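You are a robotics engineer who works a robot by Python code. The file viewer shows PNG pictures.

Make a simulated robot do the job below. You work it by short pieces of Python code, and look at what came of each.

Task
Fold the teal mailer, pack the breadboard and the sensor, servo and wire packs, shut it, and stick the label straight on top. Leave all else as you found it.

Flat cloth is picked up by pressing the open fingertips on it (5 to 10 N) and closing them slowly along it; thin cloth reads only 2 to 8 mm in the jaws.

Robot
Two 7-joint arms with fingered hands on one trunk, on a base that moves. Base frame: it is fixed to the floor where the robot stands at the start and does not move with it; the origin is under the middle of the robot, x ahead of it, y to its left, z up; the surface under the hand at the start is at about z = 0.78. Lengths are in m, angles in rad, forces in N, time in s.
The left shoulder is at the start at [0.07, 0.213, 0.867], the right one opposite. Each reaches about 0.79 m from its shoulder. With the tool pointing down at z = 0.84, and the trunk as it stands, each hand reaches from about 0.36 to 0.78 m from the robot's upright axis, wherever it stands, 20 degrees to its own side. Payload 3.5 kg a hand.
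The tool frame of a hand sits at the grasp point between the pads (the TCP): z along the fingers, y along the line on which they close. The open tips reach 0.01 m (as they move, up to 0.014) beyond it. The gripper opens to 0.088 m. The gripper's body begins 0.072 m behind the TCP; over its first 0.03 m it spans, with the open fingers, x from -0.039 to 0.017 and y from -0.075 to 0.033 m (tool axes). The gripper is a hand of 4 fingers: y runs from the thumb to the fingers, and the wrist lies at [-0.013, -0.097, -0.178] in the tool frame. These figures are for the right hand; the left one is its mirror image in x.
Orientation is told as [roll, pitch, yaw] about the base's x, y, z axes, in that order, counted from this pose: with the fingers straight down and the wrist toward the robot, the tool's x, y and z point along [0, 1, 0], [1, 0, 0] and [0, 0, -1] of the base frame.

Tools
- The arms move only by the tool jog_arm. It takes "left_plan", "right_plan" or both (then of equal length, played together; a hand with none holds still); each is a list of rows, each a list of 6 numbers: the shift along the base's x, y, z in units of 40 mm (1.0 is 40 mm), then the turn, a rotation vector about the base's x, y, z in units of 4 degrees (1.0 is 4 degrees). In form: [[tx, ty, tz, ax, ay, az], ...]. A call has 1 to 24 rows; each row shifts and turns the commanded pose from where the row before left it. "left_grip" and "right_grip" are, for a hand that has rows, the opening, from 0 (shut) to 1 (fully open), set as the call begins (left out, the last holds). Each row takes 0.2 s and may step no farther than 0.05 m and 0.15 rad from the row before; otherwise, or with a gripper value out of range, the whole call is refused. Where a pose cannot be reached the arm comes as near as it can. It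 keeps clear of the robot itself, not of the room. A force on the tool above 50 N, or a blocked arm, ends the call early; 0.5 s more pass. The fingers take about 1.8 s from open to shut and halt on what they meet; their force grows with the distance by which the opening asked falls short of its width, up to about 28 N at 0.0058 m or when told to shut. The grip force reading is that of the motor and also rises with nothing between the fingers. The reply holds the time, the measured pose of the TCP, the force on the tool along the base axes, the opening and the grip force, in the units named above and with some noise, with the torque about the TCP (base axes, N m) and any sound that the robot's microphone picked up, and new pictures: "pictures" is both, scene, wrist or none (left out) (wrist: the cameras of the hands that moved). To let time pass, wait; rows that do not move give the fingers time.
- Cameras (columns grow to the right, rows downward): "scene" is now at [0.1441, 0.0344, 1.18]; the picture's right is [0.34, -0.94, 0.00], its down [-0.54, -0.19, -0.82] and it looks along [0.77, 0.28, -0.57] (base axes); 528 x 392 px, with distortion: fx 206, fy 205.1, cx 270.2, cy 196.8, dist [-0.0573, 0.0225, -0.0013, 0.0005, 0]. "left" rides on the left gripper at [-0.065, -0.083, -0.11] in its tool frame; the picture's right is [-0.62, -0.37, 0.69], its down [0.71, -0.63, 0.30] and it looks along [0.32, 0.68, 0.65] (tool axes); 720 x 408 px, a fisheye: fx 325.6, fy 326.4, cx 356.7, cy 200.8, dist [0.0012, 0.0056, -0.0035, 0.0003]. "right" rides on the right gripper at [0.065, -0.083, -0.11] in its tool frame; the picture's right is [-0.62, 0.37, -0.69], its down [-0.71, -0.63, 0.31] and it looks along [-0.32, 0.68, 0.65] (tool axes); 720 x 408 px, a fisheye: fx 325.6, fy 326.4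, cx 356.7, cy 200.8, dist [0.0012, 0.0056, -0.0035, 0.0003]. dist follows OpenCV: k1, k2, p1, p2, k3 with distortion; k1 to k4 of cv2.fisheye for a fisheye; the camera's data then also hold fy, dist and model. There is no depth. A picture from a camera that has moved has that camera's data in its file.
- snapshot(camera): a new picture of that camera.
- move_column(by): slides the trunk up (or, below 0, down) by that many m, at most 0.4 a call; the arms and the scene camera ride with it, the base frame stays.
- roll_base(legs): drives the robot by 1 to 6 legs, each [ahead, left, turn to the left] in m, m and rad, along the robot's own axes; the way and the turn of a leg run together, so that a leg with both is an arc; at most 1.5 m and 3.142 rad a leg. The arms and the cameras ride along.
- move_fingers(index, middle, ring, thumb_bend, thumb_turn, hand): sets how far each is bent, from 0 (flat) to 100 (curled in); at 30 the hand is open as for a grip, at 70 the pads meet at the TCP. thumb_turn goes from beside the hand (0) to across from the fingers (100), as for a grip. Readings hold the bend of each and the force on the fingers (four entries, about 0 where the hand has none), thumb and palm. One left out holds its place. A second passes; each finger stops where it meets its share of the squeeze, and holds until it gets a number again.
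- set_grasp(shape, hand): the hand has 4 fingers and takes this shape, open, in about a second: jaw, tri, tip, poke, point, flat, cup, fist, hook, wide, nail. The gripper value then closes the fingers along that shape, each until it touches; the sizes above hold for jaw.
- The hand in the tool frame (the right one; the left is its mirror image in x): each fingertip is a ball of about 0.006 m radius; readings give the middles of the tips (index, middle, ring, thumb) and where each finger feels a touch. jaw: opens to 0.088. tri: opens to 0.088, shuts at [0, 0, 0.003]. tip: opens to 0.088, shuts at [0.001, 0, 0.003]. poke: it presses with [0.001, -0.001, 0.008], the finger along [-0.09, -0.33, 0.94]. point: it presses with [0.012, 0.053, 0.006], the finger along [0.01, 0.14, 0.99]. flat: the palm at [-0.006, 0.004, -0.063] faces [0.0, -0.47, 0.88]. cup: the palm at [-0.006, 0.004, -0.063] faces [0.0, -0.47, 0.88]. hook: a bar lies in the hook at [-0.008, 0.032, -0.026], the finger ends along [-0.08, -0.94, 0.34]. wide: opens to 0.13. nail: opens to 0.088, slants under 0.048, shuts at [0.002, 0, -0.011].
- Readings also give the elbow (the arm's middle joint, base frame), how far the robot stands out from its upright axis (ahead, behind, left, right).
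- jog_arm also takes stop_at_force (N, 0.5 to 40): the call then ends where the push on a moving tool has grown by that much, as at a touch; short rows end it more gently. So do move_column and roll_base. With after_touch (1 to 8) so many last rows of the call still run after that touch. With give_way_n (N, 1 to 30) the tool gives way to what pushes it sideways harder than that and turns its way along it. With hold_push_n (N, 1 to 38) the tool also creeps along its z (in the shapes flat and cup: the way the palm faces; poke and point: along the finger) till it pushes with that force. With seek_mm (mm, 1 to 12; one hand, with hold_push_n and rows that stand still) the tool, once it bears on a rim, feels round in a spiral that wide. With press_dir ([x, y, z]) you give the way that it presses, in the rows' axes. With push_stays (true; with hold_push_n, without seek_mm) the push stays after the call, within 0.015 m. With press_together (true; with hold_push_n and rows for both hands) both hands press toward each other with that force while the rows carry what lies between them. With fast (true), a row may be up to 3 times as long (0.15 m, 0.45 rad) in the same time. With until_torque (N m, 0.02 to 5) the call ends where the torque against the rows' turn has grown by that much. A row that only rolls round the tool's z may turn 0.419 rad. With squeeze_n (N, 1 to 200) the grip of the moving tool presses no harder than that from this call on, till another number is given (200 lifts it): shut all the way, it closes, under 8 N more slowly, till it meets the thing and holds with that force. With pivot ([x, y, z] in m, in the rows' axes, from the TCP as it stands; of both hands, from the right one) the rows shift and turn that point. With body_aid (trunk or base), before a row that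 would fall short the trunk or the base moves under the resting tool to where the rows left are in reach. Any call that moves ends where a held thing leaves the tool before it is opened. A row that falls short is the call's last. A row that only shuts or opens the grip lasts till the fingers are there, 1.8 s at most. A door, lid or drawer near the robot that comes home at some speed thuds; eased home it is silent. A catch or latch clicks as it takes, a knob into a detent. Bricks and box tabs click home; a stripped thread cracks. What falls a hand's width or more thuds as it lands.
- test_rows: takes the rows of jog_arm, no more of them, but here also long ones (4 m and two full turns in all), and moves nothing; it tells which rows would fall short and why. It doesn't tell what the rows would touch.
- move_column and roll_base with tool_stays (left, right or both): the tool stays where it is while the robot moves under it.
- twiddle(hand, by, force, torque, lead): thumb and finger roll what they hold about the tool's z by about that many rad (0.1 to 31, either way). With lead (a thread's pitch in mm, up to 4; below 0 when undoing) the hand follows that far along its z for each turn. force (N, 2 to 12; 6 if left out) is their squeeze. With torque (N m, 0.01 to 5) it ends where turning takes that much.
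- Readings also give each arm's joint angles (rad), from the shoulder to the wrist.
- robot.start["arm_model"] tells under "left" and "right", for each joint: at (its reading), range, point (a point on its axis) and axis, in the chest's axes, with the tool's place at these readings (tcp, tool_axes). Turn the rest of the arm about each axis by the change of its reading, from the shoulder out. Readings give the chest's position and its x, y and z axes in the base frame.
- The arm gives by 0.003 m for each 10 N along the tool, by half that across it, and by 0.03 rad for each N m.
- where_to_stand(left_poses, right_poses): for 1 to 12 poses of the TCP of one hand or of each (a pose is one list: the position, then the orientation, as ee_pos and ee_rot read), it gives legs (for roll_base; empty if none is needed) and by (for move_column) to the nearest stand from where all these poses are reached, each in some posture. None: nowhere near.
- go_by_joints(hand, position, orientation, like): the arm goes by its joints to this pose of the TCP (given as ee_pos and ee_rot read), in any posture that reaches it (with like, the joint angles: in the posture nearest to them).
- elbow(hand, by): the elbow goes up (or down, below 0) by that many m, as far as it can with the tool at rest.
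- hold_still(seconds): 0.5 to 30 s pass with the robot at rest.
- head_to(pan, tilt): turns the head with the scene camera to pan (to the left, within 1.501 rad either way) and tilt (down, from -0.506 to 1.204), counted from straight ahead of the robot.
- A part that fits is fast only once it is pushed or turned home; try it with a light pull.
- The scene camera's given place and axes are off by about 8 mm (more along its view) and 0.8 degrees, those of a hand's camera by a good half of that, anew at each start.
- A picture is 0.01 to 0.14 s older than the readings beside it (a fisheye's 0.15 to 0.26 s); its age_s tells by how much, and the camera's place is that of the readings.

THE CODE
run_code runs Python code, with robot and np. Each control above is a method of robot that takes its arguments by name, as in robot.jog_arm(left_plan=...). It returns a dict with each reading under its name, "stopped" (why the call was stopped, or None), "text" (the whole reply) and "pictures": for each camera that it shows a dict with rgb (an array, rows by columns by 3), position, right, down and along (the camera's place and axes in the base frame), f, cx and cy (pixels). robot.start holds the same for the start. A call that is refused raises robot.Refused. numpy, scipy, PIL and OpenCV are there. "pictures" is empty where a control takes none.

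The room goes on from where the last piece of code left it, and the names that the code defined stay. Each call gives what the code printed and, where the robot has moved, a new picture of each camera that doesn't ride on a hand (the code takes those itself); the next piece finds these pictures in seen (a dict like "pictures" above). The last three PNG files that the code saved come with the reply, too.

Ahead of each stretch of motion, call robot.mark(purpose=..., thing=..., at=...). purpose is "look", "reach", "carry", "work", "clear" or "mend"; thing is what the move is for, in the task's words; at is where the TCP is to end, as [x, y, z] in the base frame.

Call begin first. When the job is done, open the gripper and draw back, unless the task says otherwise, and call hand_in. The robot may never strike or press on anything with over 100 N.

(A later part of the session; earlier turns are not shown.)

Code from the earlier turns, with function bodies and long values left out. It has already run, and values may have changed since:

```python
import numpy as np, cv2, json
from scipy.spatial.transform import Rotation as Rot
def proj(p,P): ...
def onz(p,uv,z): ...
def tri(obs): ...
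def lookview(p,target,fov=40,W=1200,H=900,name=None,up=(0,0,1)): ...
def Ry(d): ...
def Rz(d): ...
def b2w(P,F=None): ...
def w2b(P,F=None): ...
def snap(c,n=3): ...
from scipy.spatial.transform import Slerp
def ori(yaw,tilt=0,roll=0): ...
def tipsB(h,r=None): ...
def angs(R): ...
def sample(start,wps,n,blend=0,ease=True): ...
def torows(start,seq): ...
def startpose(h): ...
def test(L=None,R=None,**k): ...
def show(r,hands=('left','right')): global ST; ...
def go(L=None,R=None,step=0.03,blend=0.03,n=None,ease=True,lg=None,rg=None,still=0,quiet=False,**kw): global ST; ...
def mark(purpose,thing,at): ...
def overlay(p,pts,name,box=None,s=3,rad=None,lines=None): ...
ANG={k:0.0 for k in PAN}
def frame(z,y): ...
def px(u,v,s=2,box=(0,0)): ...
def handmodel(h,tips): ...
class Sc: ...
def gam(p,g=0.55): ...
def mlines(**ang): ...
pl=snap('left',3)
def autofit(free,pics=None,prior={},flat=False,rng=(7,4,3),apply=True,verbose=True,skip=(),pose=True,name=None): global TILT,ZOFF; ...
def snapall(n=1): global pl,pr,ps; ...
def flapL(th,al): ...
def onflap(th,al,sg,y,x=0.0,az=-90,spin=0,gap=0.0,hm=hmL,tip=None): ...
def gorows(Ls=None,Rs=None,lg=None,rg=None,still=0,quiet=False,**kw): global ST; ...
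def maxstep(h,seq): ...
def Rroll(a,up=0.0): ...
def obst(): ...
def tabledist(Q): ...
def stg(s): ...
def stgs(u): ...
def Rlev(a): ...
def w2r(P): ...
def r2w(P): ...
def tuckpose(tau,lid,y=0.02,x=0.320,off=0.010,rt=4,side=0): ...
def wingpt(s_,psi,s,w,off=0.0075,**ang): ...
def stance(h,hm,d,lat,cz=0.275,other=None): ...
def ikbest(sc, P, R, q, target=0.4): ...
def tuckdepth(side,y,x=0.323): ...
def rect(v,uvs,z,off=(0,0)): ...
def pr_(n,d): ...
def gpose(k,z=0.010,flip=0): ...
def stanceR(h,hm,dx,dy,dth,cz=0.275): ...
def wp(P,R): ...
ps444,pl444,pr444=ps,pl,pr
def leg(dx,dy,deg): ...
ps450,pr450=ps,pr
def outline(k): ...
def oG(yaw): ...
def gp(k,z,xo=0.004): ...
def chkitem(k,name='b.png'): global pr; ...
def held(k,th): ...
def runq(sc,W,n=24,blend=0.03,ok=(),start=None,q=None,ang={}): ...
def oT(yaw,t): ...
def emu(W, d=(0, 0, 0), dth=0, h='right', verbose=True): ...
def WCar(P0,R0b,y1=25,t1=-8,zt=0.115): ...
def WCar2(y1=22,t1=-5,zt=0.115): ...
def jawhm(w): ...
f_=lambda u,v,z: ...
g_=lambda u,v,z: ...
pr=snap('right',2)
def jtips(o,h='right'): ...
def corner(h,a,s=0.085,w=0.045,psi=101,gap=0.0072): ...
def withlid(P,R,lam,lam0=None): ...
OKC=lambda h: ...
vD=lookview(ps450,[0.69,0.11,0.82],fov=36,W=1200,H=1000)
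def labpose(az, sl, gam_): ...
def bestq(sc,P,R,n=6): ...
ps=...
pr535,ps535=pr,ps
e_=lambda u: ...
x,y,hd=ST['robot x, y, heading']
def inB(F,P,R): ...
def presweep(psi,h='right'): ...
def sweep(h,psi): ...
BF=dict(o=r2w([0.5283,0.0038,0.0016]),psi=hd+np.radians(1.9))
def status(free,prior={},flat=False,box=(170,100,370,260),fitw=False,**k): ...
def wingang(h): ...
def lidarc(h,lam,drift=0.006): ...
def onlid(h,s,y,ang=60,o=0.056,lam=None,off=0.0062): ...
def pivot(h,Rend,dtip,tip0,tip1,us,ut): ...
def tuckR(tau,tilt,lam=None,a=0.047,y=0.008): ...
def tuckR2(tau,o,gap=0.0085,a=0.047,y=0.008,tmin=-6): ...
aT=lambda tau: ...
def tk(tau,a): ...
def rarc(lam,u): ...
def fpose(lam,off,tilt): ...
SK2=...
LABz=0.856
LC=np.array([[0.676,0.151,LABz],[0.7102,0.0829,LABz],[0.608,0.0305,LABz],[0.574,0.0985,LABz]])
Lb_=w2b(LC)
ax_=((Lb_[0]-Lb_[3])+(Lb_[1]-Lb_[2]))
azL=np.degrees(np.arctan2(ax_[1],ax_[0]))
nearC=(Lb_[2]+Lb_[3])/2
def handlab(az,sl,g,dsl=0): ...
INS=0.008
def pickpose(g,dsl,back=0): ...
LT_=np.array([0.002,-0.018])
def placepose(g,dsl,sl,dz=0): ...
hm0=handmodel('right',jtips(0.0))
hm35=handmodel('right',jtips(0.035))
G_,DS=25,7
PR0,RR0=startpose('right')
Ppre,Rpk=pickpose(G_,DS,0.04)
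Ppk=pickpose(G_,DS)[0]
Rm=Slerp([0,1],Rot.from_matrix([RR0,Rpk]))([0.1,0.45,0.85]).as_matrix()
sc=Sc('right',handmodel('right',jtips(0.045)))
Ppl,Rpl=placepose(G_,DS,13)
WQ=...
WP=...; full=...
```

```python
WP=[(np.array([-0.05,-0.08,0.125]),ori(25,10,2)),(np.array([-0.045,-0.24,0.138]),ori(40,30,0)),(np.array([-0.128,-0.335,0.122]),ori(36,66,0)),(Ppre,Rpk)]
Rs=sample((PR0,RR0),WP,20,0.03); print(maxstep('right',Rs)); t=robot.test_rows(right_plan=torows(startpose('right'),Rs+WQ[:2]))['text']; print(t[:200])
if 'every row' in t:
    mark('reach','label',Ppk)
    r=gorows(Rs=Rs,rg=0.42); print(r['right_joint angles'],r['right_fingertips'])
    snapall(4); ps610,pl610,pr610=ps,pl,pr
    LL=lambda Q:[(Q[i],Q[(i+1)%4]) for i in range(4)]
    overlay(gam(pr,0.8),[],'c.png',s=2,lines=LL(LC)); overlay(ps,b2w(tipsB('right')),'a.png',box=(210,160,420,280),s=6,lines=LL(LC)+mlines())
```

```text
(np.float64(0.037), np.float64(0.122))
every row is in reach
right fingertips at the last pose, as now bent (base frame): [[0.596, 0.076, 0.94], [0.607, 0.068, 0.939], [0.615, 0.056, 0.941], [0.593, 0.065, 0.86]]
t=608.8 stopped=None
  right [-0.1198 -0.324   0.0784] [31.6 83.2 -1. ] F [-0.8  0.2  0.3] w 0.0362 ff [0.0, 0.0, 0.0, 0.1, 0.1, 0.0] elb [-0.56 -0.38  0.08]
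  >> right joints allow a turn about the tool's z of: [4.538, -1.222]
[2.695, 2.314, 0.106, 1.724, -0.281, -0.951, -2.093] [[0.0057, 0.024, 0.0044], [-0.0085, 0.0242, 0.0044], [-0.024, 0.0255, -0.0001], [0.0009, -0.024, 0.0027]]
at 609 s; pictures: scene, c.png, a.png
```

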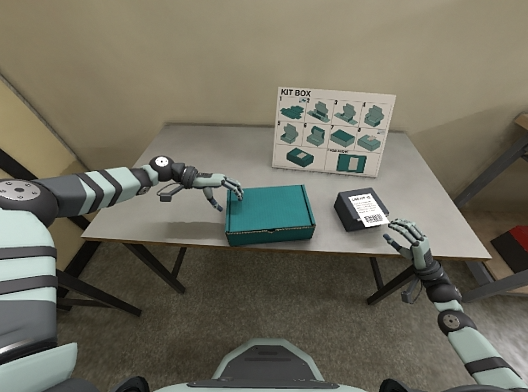

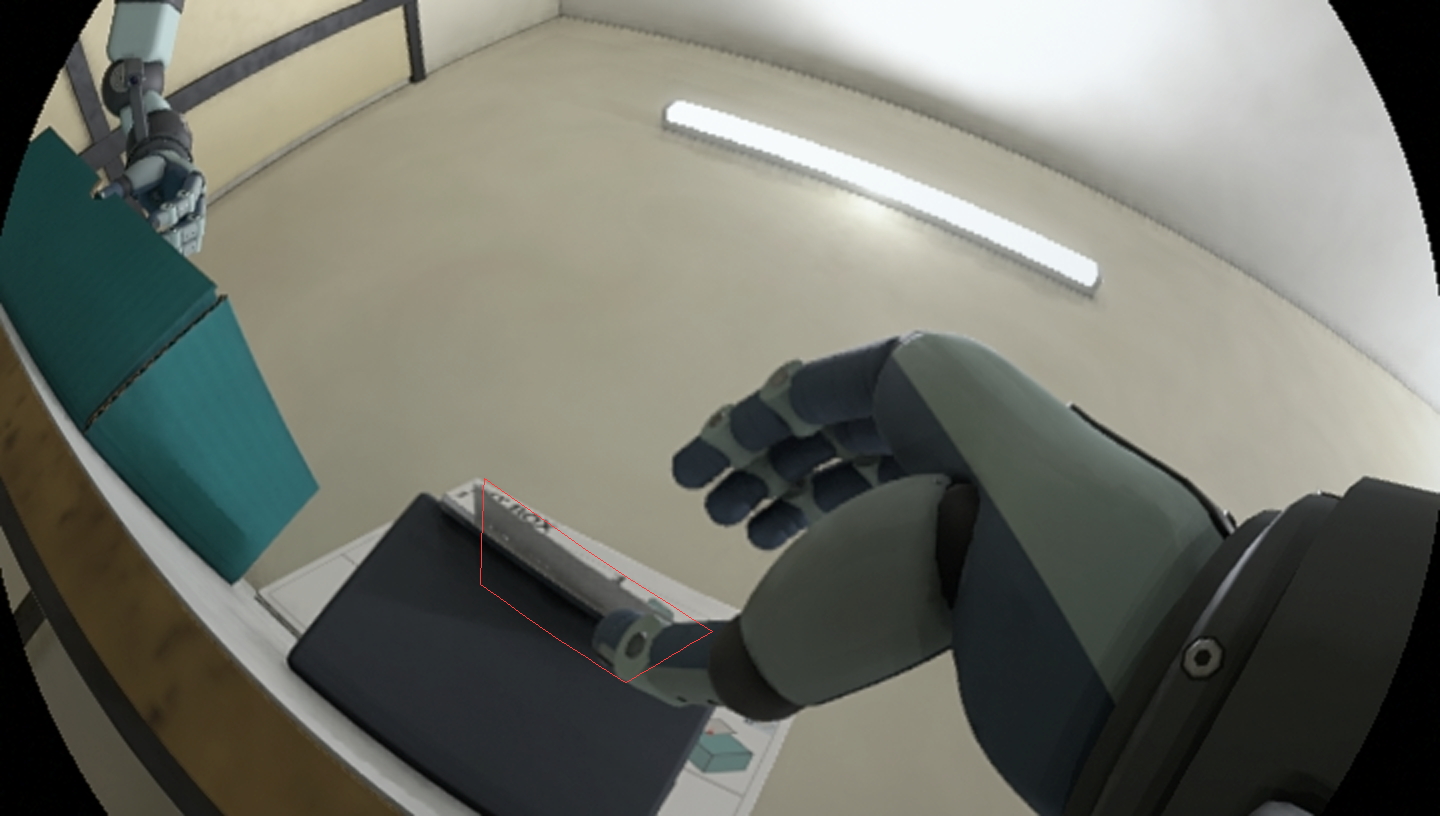

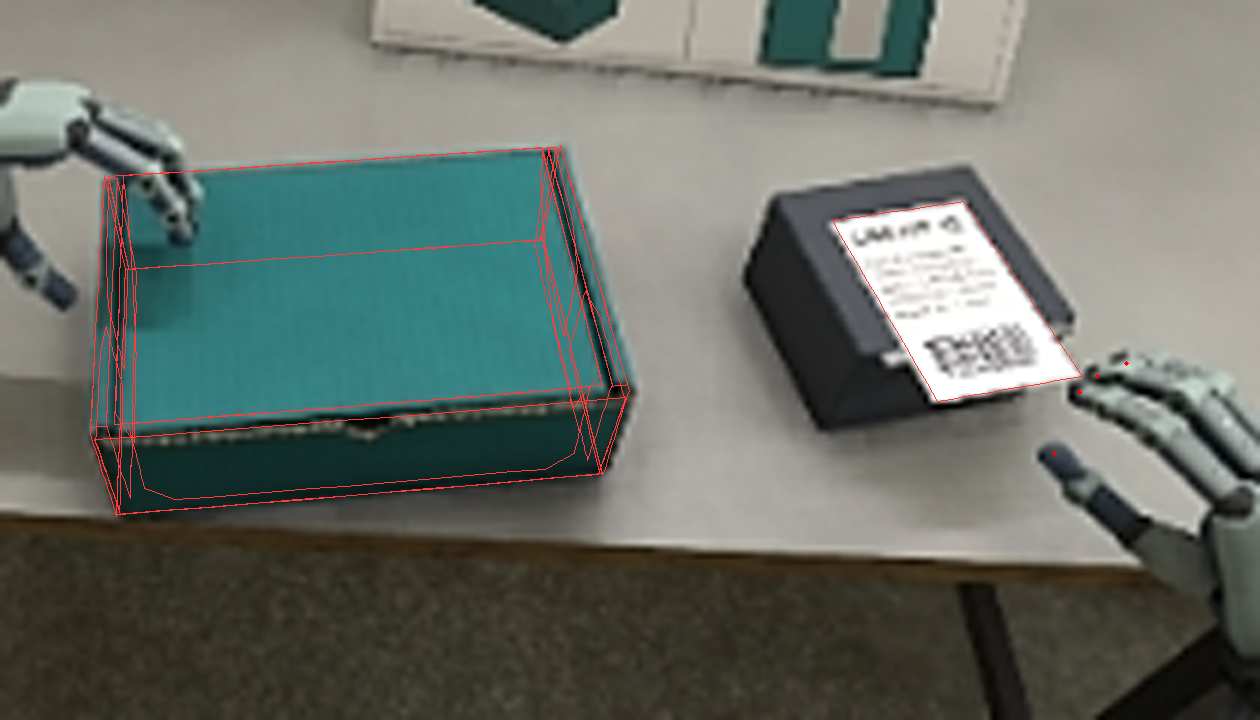

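```python
overlay(gam(pr,0.6),[],'c.png',box=(200,220,380,350),s=7)
X,res=tri([(pr535,px(259,461,1.5)),(pr610,px(476,484))]); print(X.round(4),w2b(X).round(4),res)
X,res=tri([(pr444,px(297,181)),(pr450,px(228,130,1.5)),(ps450,proj(ps450,onz(vD,np.array([[872.,548]]),0.852)[0]))]); print('bar',w2b(X).round(4),res)
autofit(['back'],pics=[ps],prior={'back':(89,1.5)},skip=SK2,flat=True); print(w2r(BF['o']),np.degrees(BF['psi']-hd))
```

```text
[0.5743 0.0991 0.8531] [-0.0973 -0.2668  0.0705] [array([-0.1, -0.6]), array([0.4, 0.4])]
bar [-0.0606 -0.3514  0.0722] [array([-2.7,  4.1]), array([-4.6, -0.6]), array([-0.6, -1.4])]
shift [-0.0032 -0.0008] turn 0.12 roll -0.00 pitch 0.00 z -0.0001 {'back': 89.4} n [191] med 0.12
[0.5194 0.0007 0.0016] 6.154126911945333
at 609 s; pictures: c.png
```

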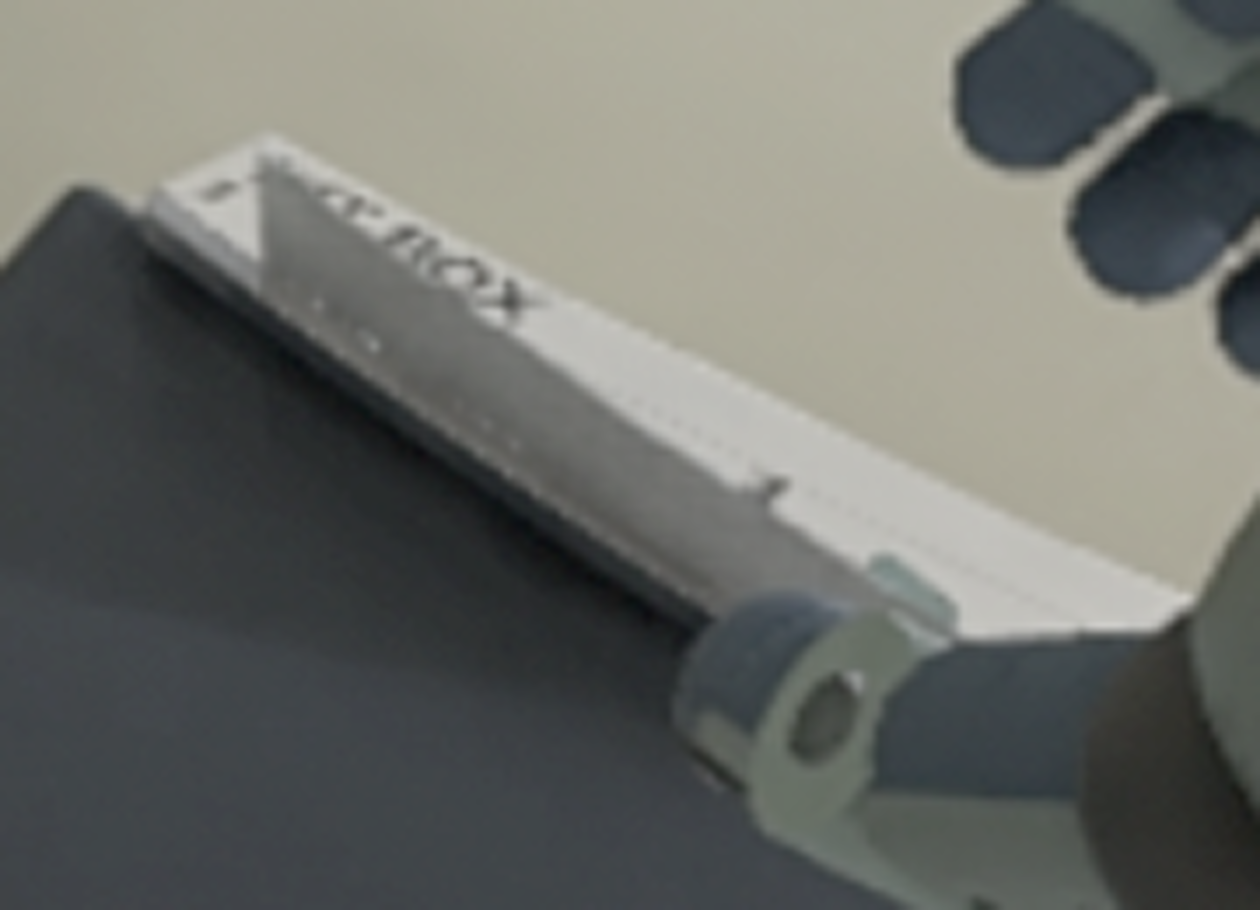

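```python
psiB=np.degrees(BF['psi']); LC[:,2]=[0.855,0.855,0.8537,0.8537]
Lb_=w2b(LC); ax_=((Lb_[0]-Lb_[3])+(Lb_[1]-Lb_[2])); azL=np.degrees(np.arctan2(ax_[1],ax_[0])); nearC=(Lb_[2]+Lb_[3])/2
Ppk,Rpk=pickpose(G_,DS); Ppk=Ppk+[0,0.002,0.0005]; print(Ppk,azL)
r=go(R=[(Ppk,Rpk)],n=5)
pr=snap('right',3); overlay(gam(pr,0.6),b2w(tipsB('right')),'b.png',box=(200,160,460,360),s=5,lines=LL(LC))
print(((tipsB('right')-nearC)@Rz(azL)).round(4))
```

```text
[-0.084  -0.3014  0.0716] 5.3942371172131605
t=610.2 stopped=None
  right [-0.0833 -0.3008  0.0717] [31.6 83.2 -1.1] F [ 0.1 -0.2 -0.5] w 0.0362 ff [0.1, 0.1, 0.1, 0.1, 0.1, 0.1] elb [-0.52 -0.37  0.07]
  >> right joints allow a turn about the tool's z of: [4.538, -0.349]
[[ 0.013   0.0108  0.0239]
 [ 0.0191 -0.0021  0.0241]
 [ 0.0217 -0.0179  0.026 ]
 [ 0.0084  0.0032 -0.0236]]
at 610 s; pictures: scene, b.png
```

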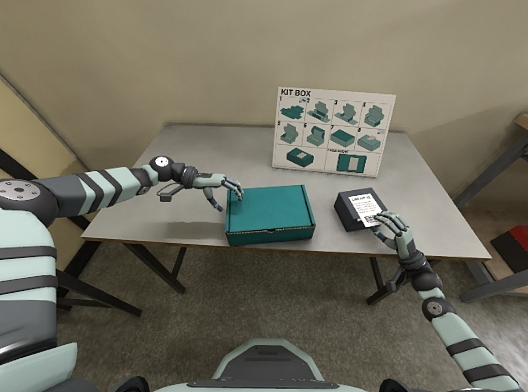

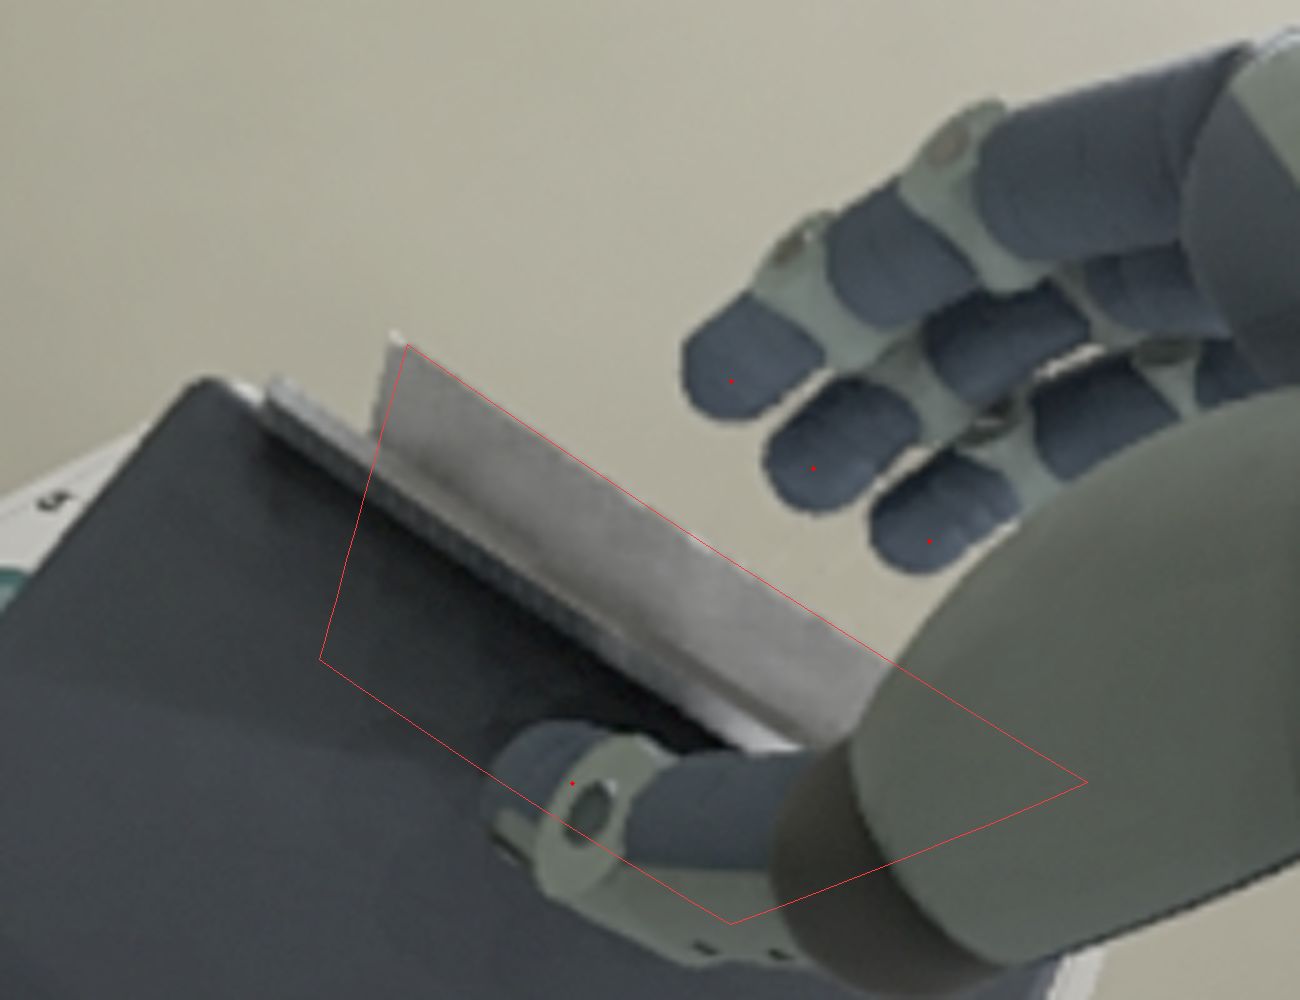

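```python
r=robot.jog_arm(right_plan=[[0.]*6]*2,right_grip=0.0,squeeze_n=12); show(r,['right']); print(r['right_fingertips'],r['right_finger_force'])
snapall(3); overlay(gam(pr,0.6),b2w(tipsB('right')),'b.png',box=(200,160,460,360),s=5,lines=LL(LC)); overlay(ps,[],'a.png',box=(310,170,430,260),s=9,lines=LL(LC))
print(((tipsB('right')-nearC)@Rz(azL)).round(4))
```

```text
t=612.3 stopped=None
  right [-0.0839 -0.3004  0.0735] [33.4 83.4 -3. ] F [0.8 1.2 3.5] w 0.0 ff [9.8, 2.8, 2.2, 0.0, 5.9, 0.0] elb [-0.52 -0.37  0.07]
  >> right_touch: [[0.0006, -0.0004, 0.0039], [-0.0064, 0.0001, 0.0026], [-0.0237, -0.0007, 0.0014], [-0.0004, -0.0014, 0.0021]]
  >> right joints allow a turn about the tool's z of: [4.538, -0.349]
[[0.0014, 0.0025, 0.0026], [-0.0084, 0.0043, 0.0025], [-0.0235, 0.0039, 0.0011], [0.0005, -0.0067, 0.0026]] 12.4
[[ 0.0104  0.0055  0.0046]
 [ 0.0146 -0.0033  0.0064]
 [ 0.0197 -0.0176  0.0063]
 [ 0.0098  0.0042 -0.0046]]
at 612 s; pictures: scene, b.png, a.png
```

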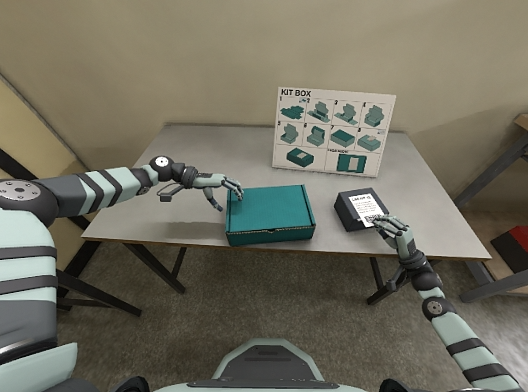

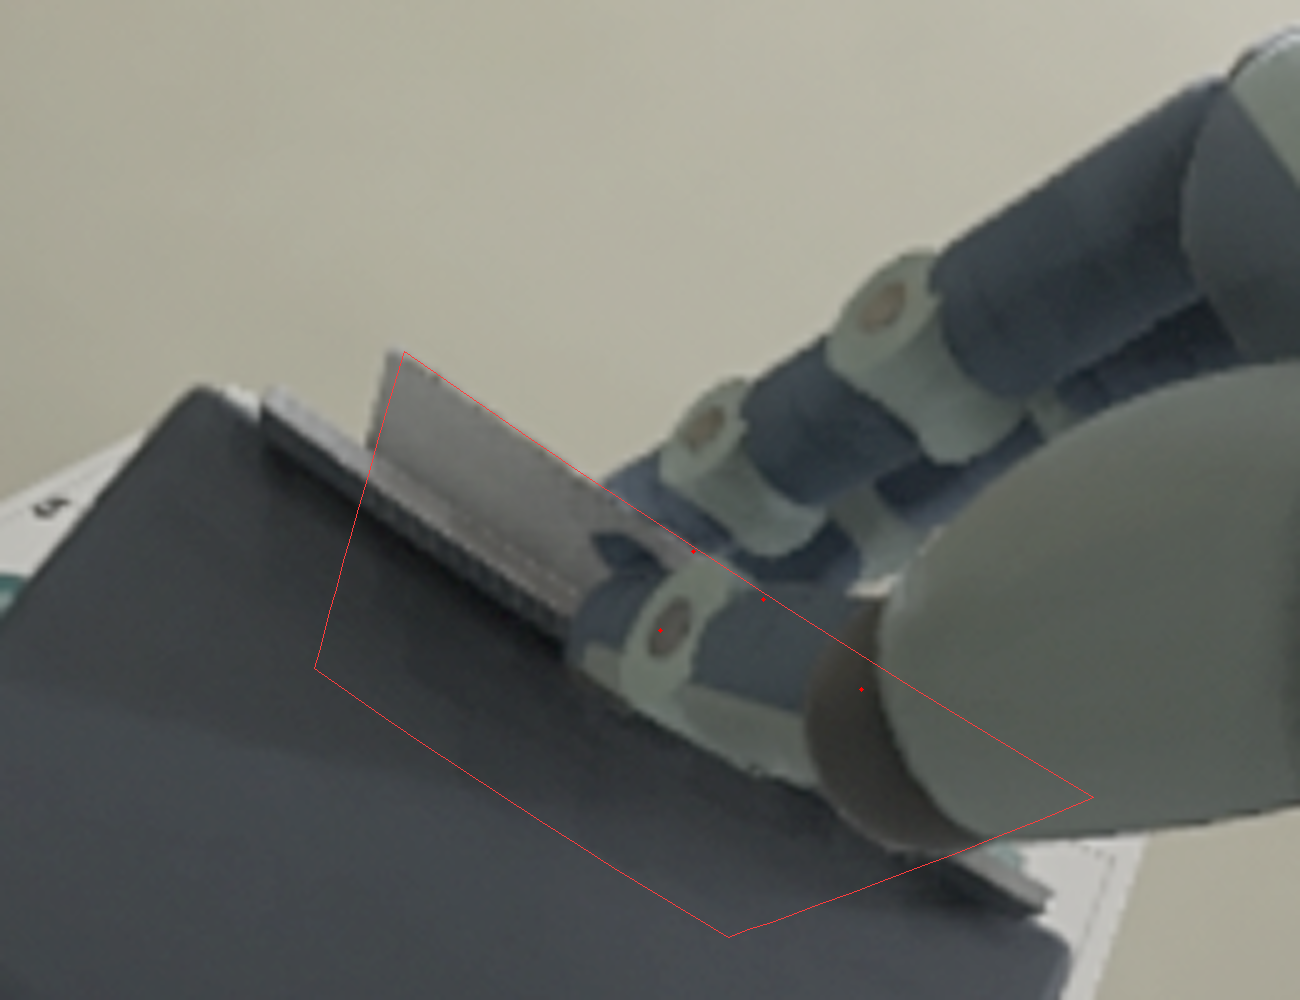

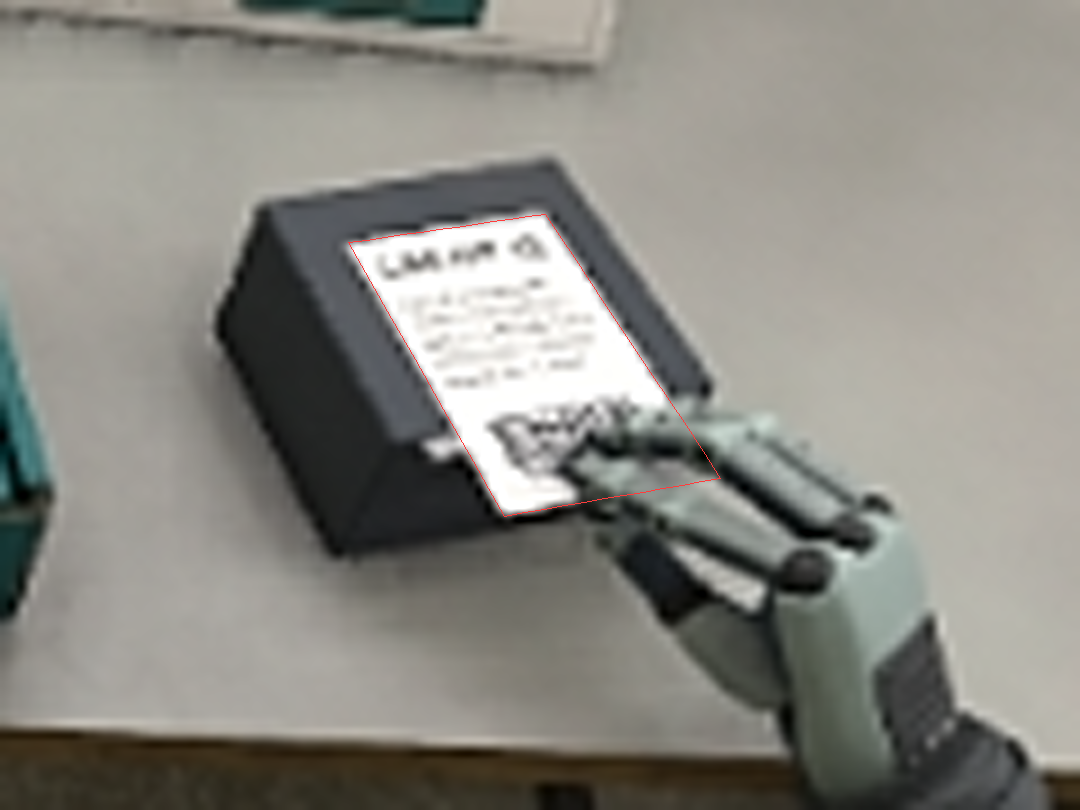

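```python
mark('carry','label',Ppl)
P0,R0b=startpose('right')
r=gorows(Rs=[(P0+[-0.1*z,0,z],R0b) for z in (0.002,0.006,0.011,0.016,0.021,0.026,0.031)],stop_at_force=12,still=1); print(r['right_fingertips'],r['right_finger_force'])
snapall(3); overlay(gam(pr,0.6),b2w(tipsB('right')),'b.png',box=(160,120,520,408),s=4,lines=LL(LC)); overlay(ps,[],'a.png',box=(310,160,430,260),s=9,lines=LL(LC)); overlay(gam(pl,0.8),[],'c.png',s=2)
```

```text
t=614.1 stopped=None
  right [-0.0869 -0.3019  0.1021] [31.5 83.  -1. ] F [ 0.2 -0.3  0.7] w 0.0 ff [7.0, 2.3, 0.8, 0.0, 10.1, 0.1] elb [-0.53 -0.38  0.09]
  >> right_touch: [[0.0038, -0.0026, 0.0034], [-0.0097, -0.0012, 0.0021], [-0.0198, -0.0016, 0.0016], [-0.0006, -0.0017, 0.0019]]
  >> right joints allow a turn about the tool's z of: [1.92, -0.698]
[[0.0041, 0.0012, 0.0034], [-0.0084, 0.0043, 0.0025], [-0.0226, 0.0011, -0.0013], [-0.0006, -0.0057, 0.0023]] 12.2
at 614 s; pictures: scene, b.png, a.png, c.png
```

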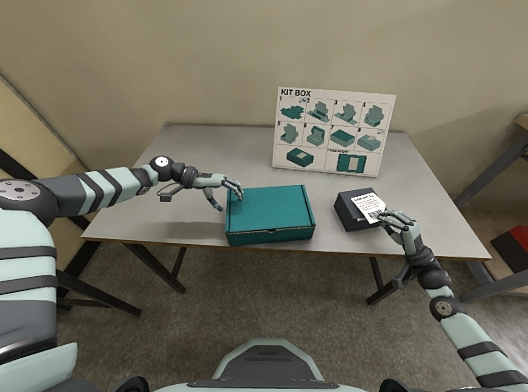

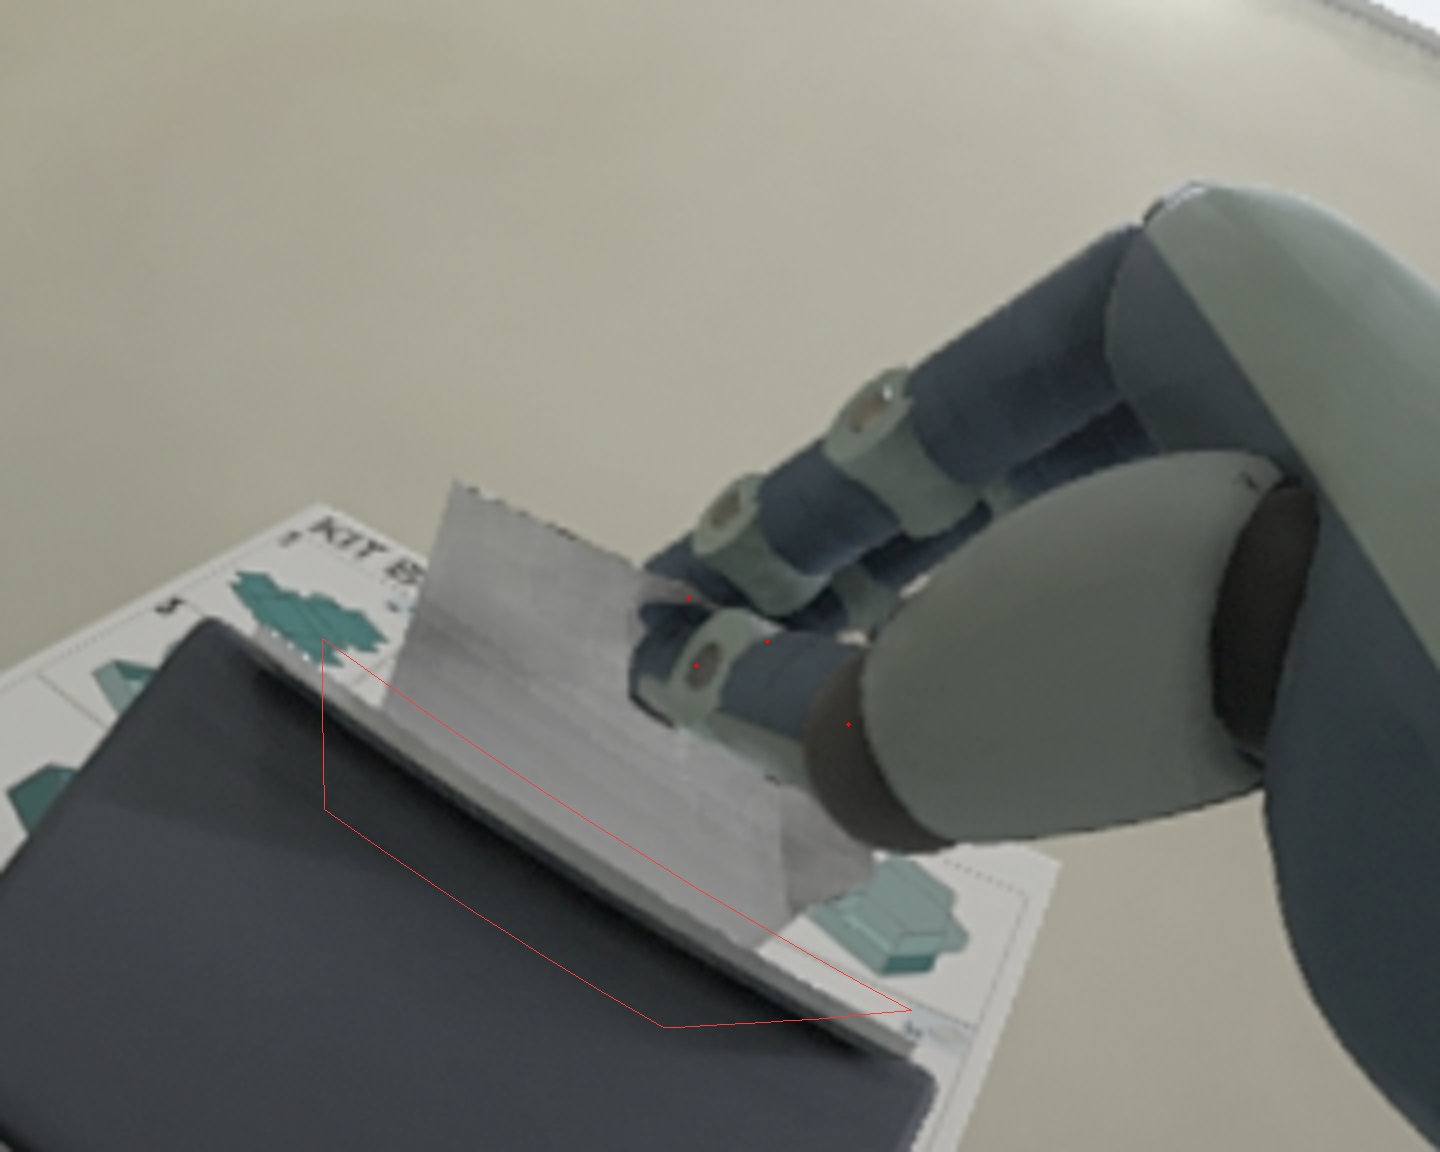

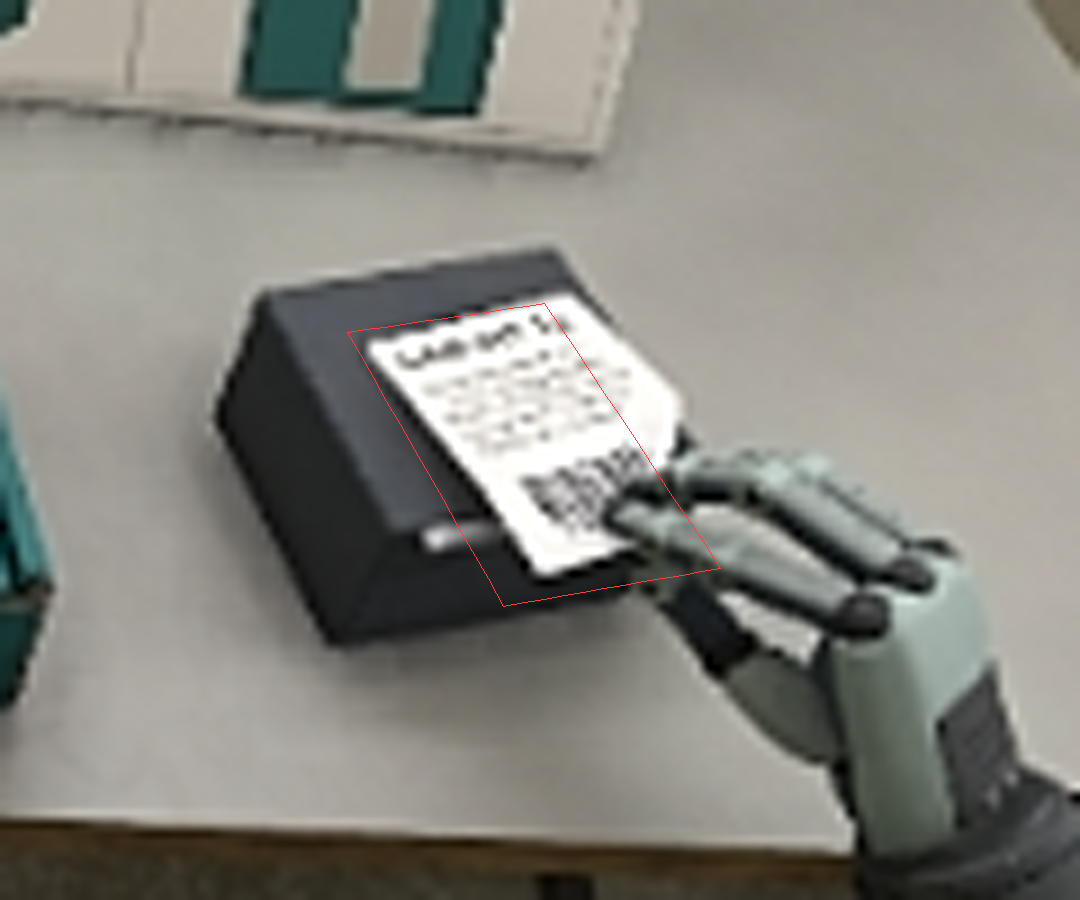

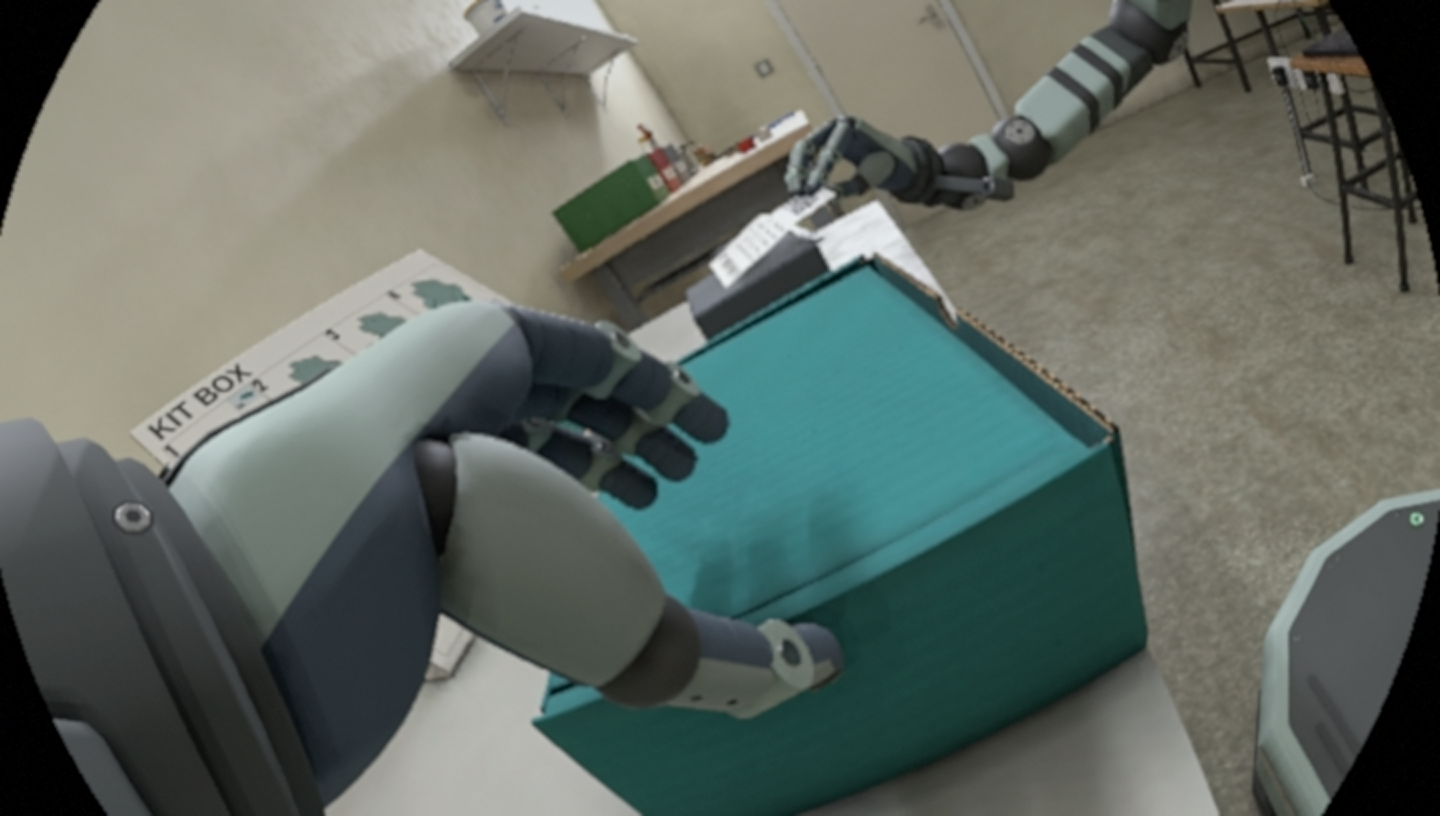

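```python
snapall(8); tgt=b2w([-0.04,-0.305,0.09])
v1=lookview(gam(pl,1.1),tgt,fov=18,W=1200,H=700,name='a.png'); v2=lookview(gam(ps,1.6),tgt,fov=15,W=1000,H=900,name='b.png'); v3=lookview(gam(pr,0.7),b2w([-0.07,-0.305,0.095]),fov=50,W=1200,H=800,name='c.png')
```

```text
at 614 s; pictures: a.png, b.png, c.png
```

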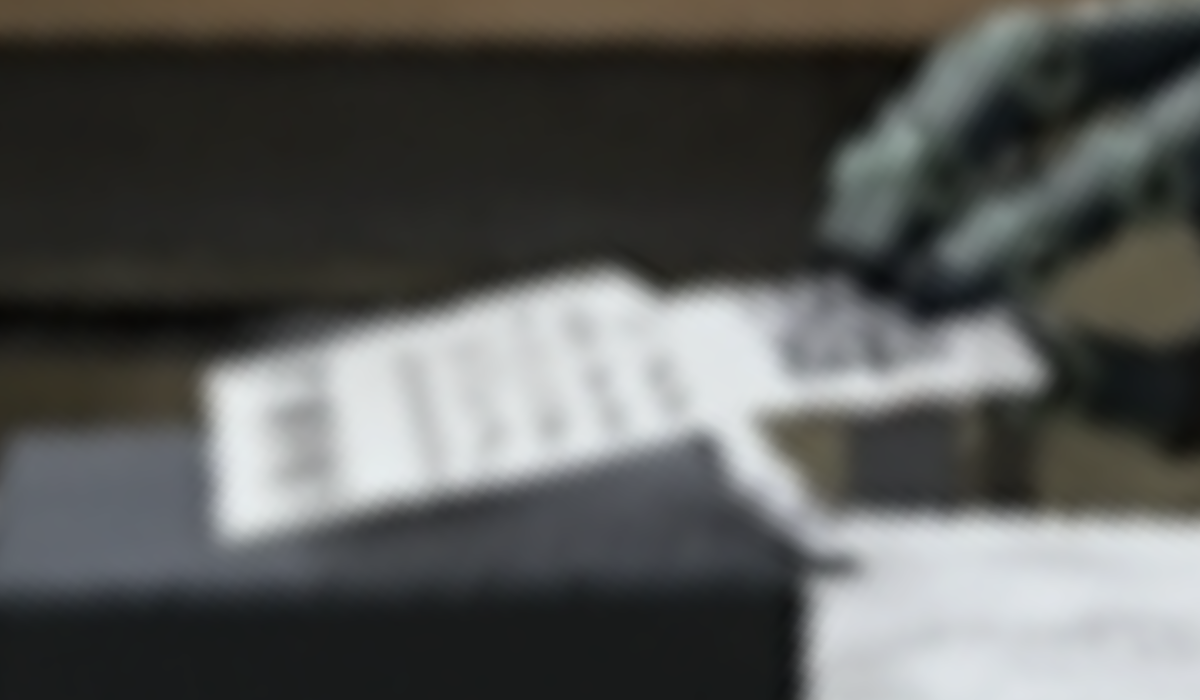

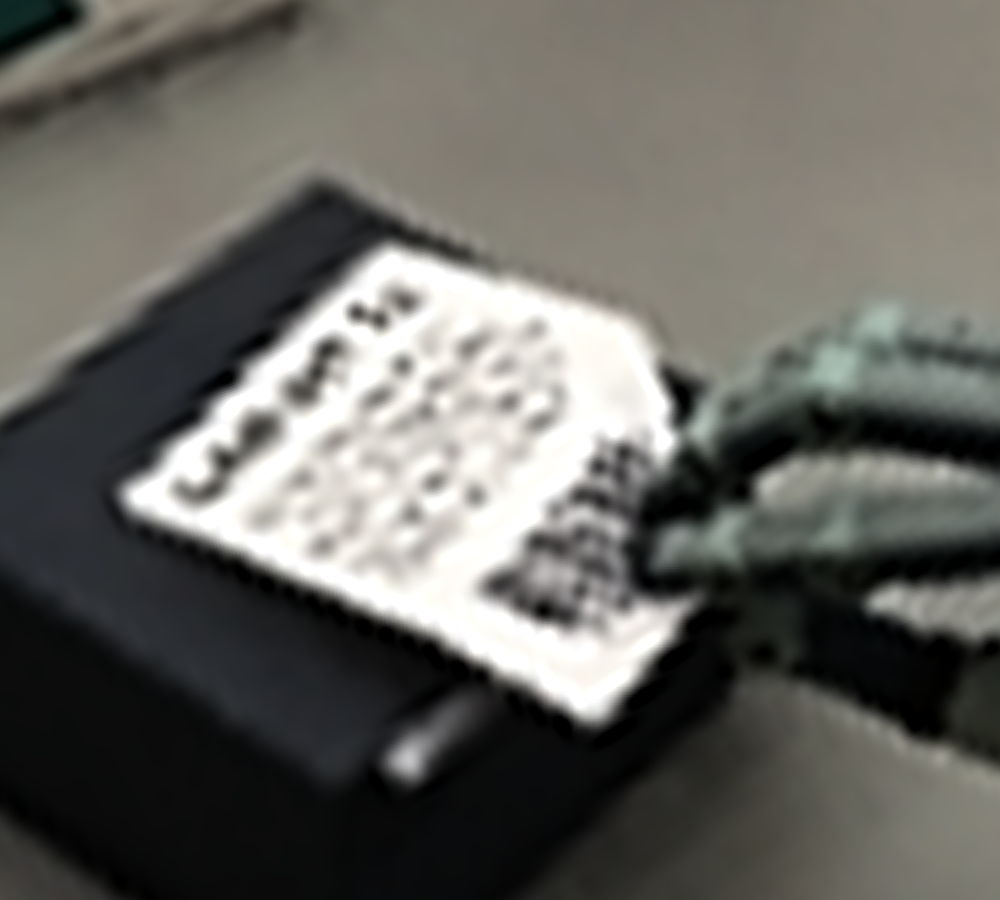

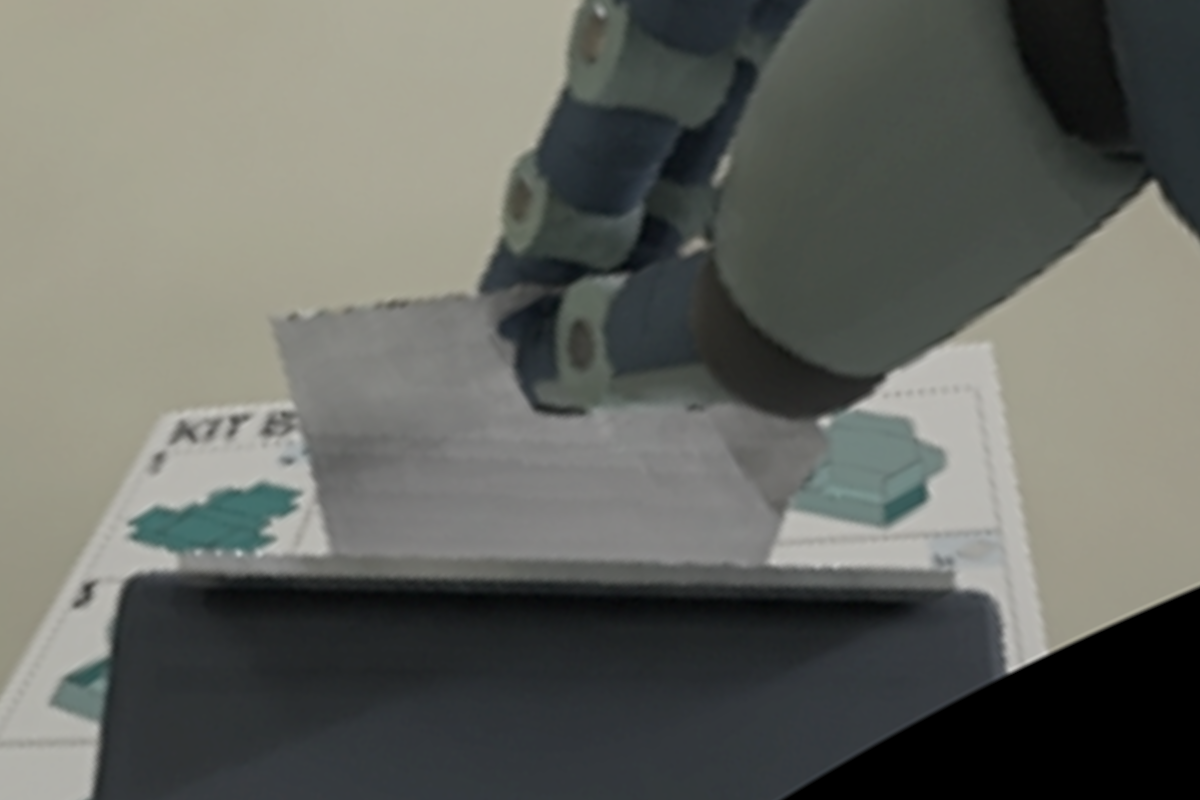

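```python
P0,R0b=startpose('right'); Rh=handlab(0,0,G_,DS)
W=[(P0+[0,0.003,0.035],R0b),(np.array([-0.075,-0.23,0.158]),handlab(3,0,G_,DS))]
test(R=W+[(np.array([-0.05,-0.018,0.15]),Rh)],blend=0.02)
r=go(R=W,n=8,blend=0.02)
snapall(6); tgt=b2w([-0.03,-0.23,0.145])
v1=lookview(gam(pl,1.0),tgt,fov=24,W=1200,H=700,name='a.png'); v2=lookview(gam(ps,1.6),tgt,fov=18,W=1000,H=900,name='b.png'); v3=lookview(gam(pr,0.7),tgt,fov=50,W=1200,H=800,name='c.png')
```

```text
11 rows: right hand would fall short: row 7, 8, 9, 10, 11 (row 7: joint 1, 2 at its end (1 is at the shoulder); short by 0.011 m and 0.0 rad; another posture of the arm reaches the last pose; with body_aid the robot looks for a place from which the rows are in reach)
right fingertips at the last pose, as now bent (base frame): [[0.524, 0.351, 0.933], [0.533, 0.342, 0.936], [0.54, 0.329, 0.934], [0.526, 0.346, 0.926]]
t=616.1 stopped=None
  right [-0.0744 -0.2296  0.1593] [29.  83.3 -1. ] F [-0.3  0.   0. ] w 0.0 ff [7.8, 3.7, 0.2, 0.0, 11.0, 0.0] elb [-0.52 -0.38  0.08]
  >> right_touch: [[0.0073, -0.003, 0.0037], [-0.0103, 0.0002, 0.0027], -, [0.0, -0.0029, 0.0024]]
  >> right joints allow a turn about the tool's z of: [1.396, -0.698]
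at 616 s; pictures: scene, a.png, b.png, c.png
```

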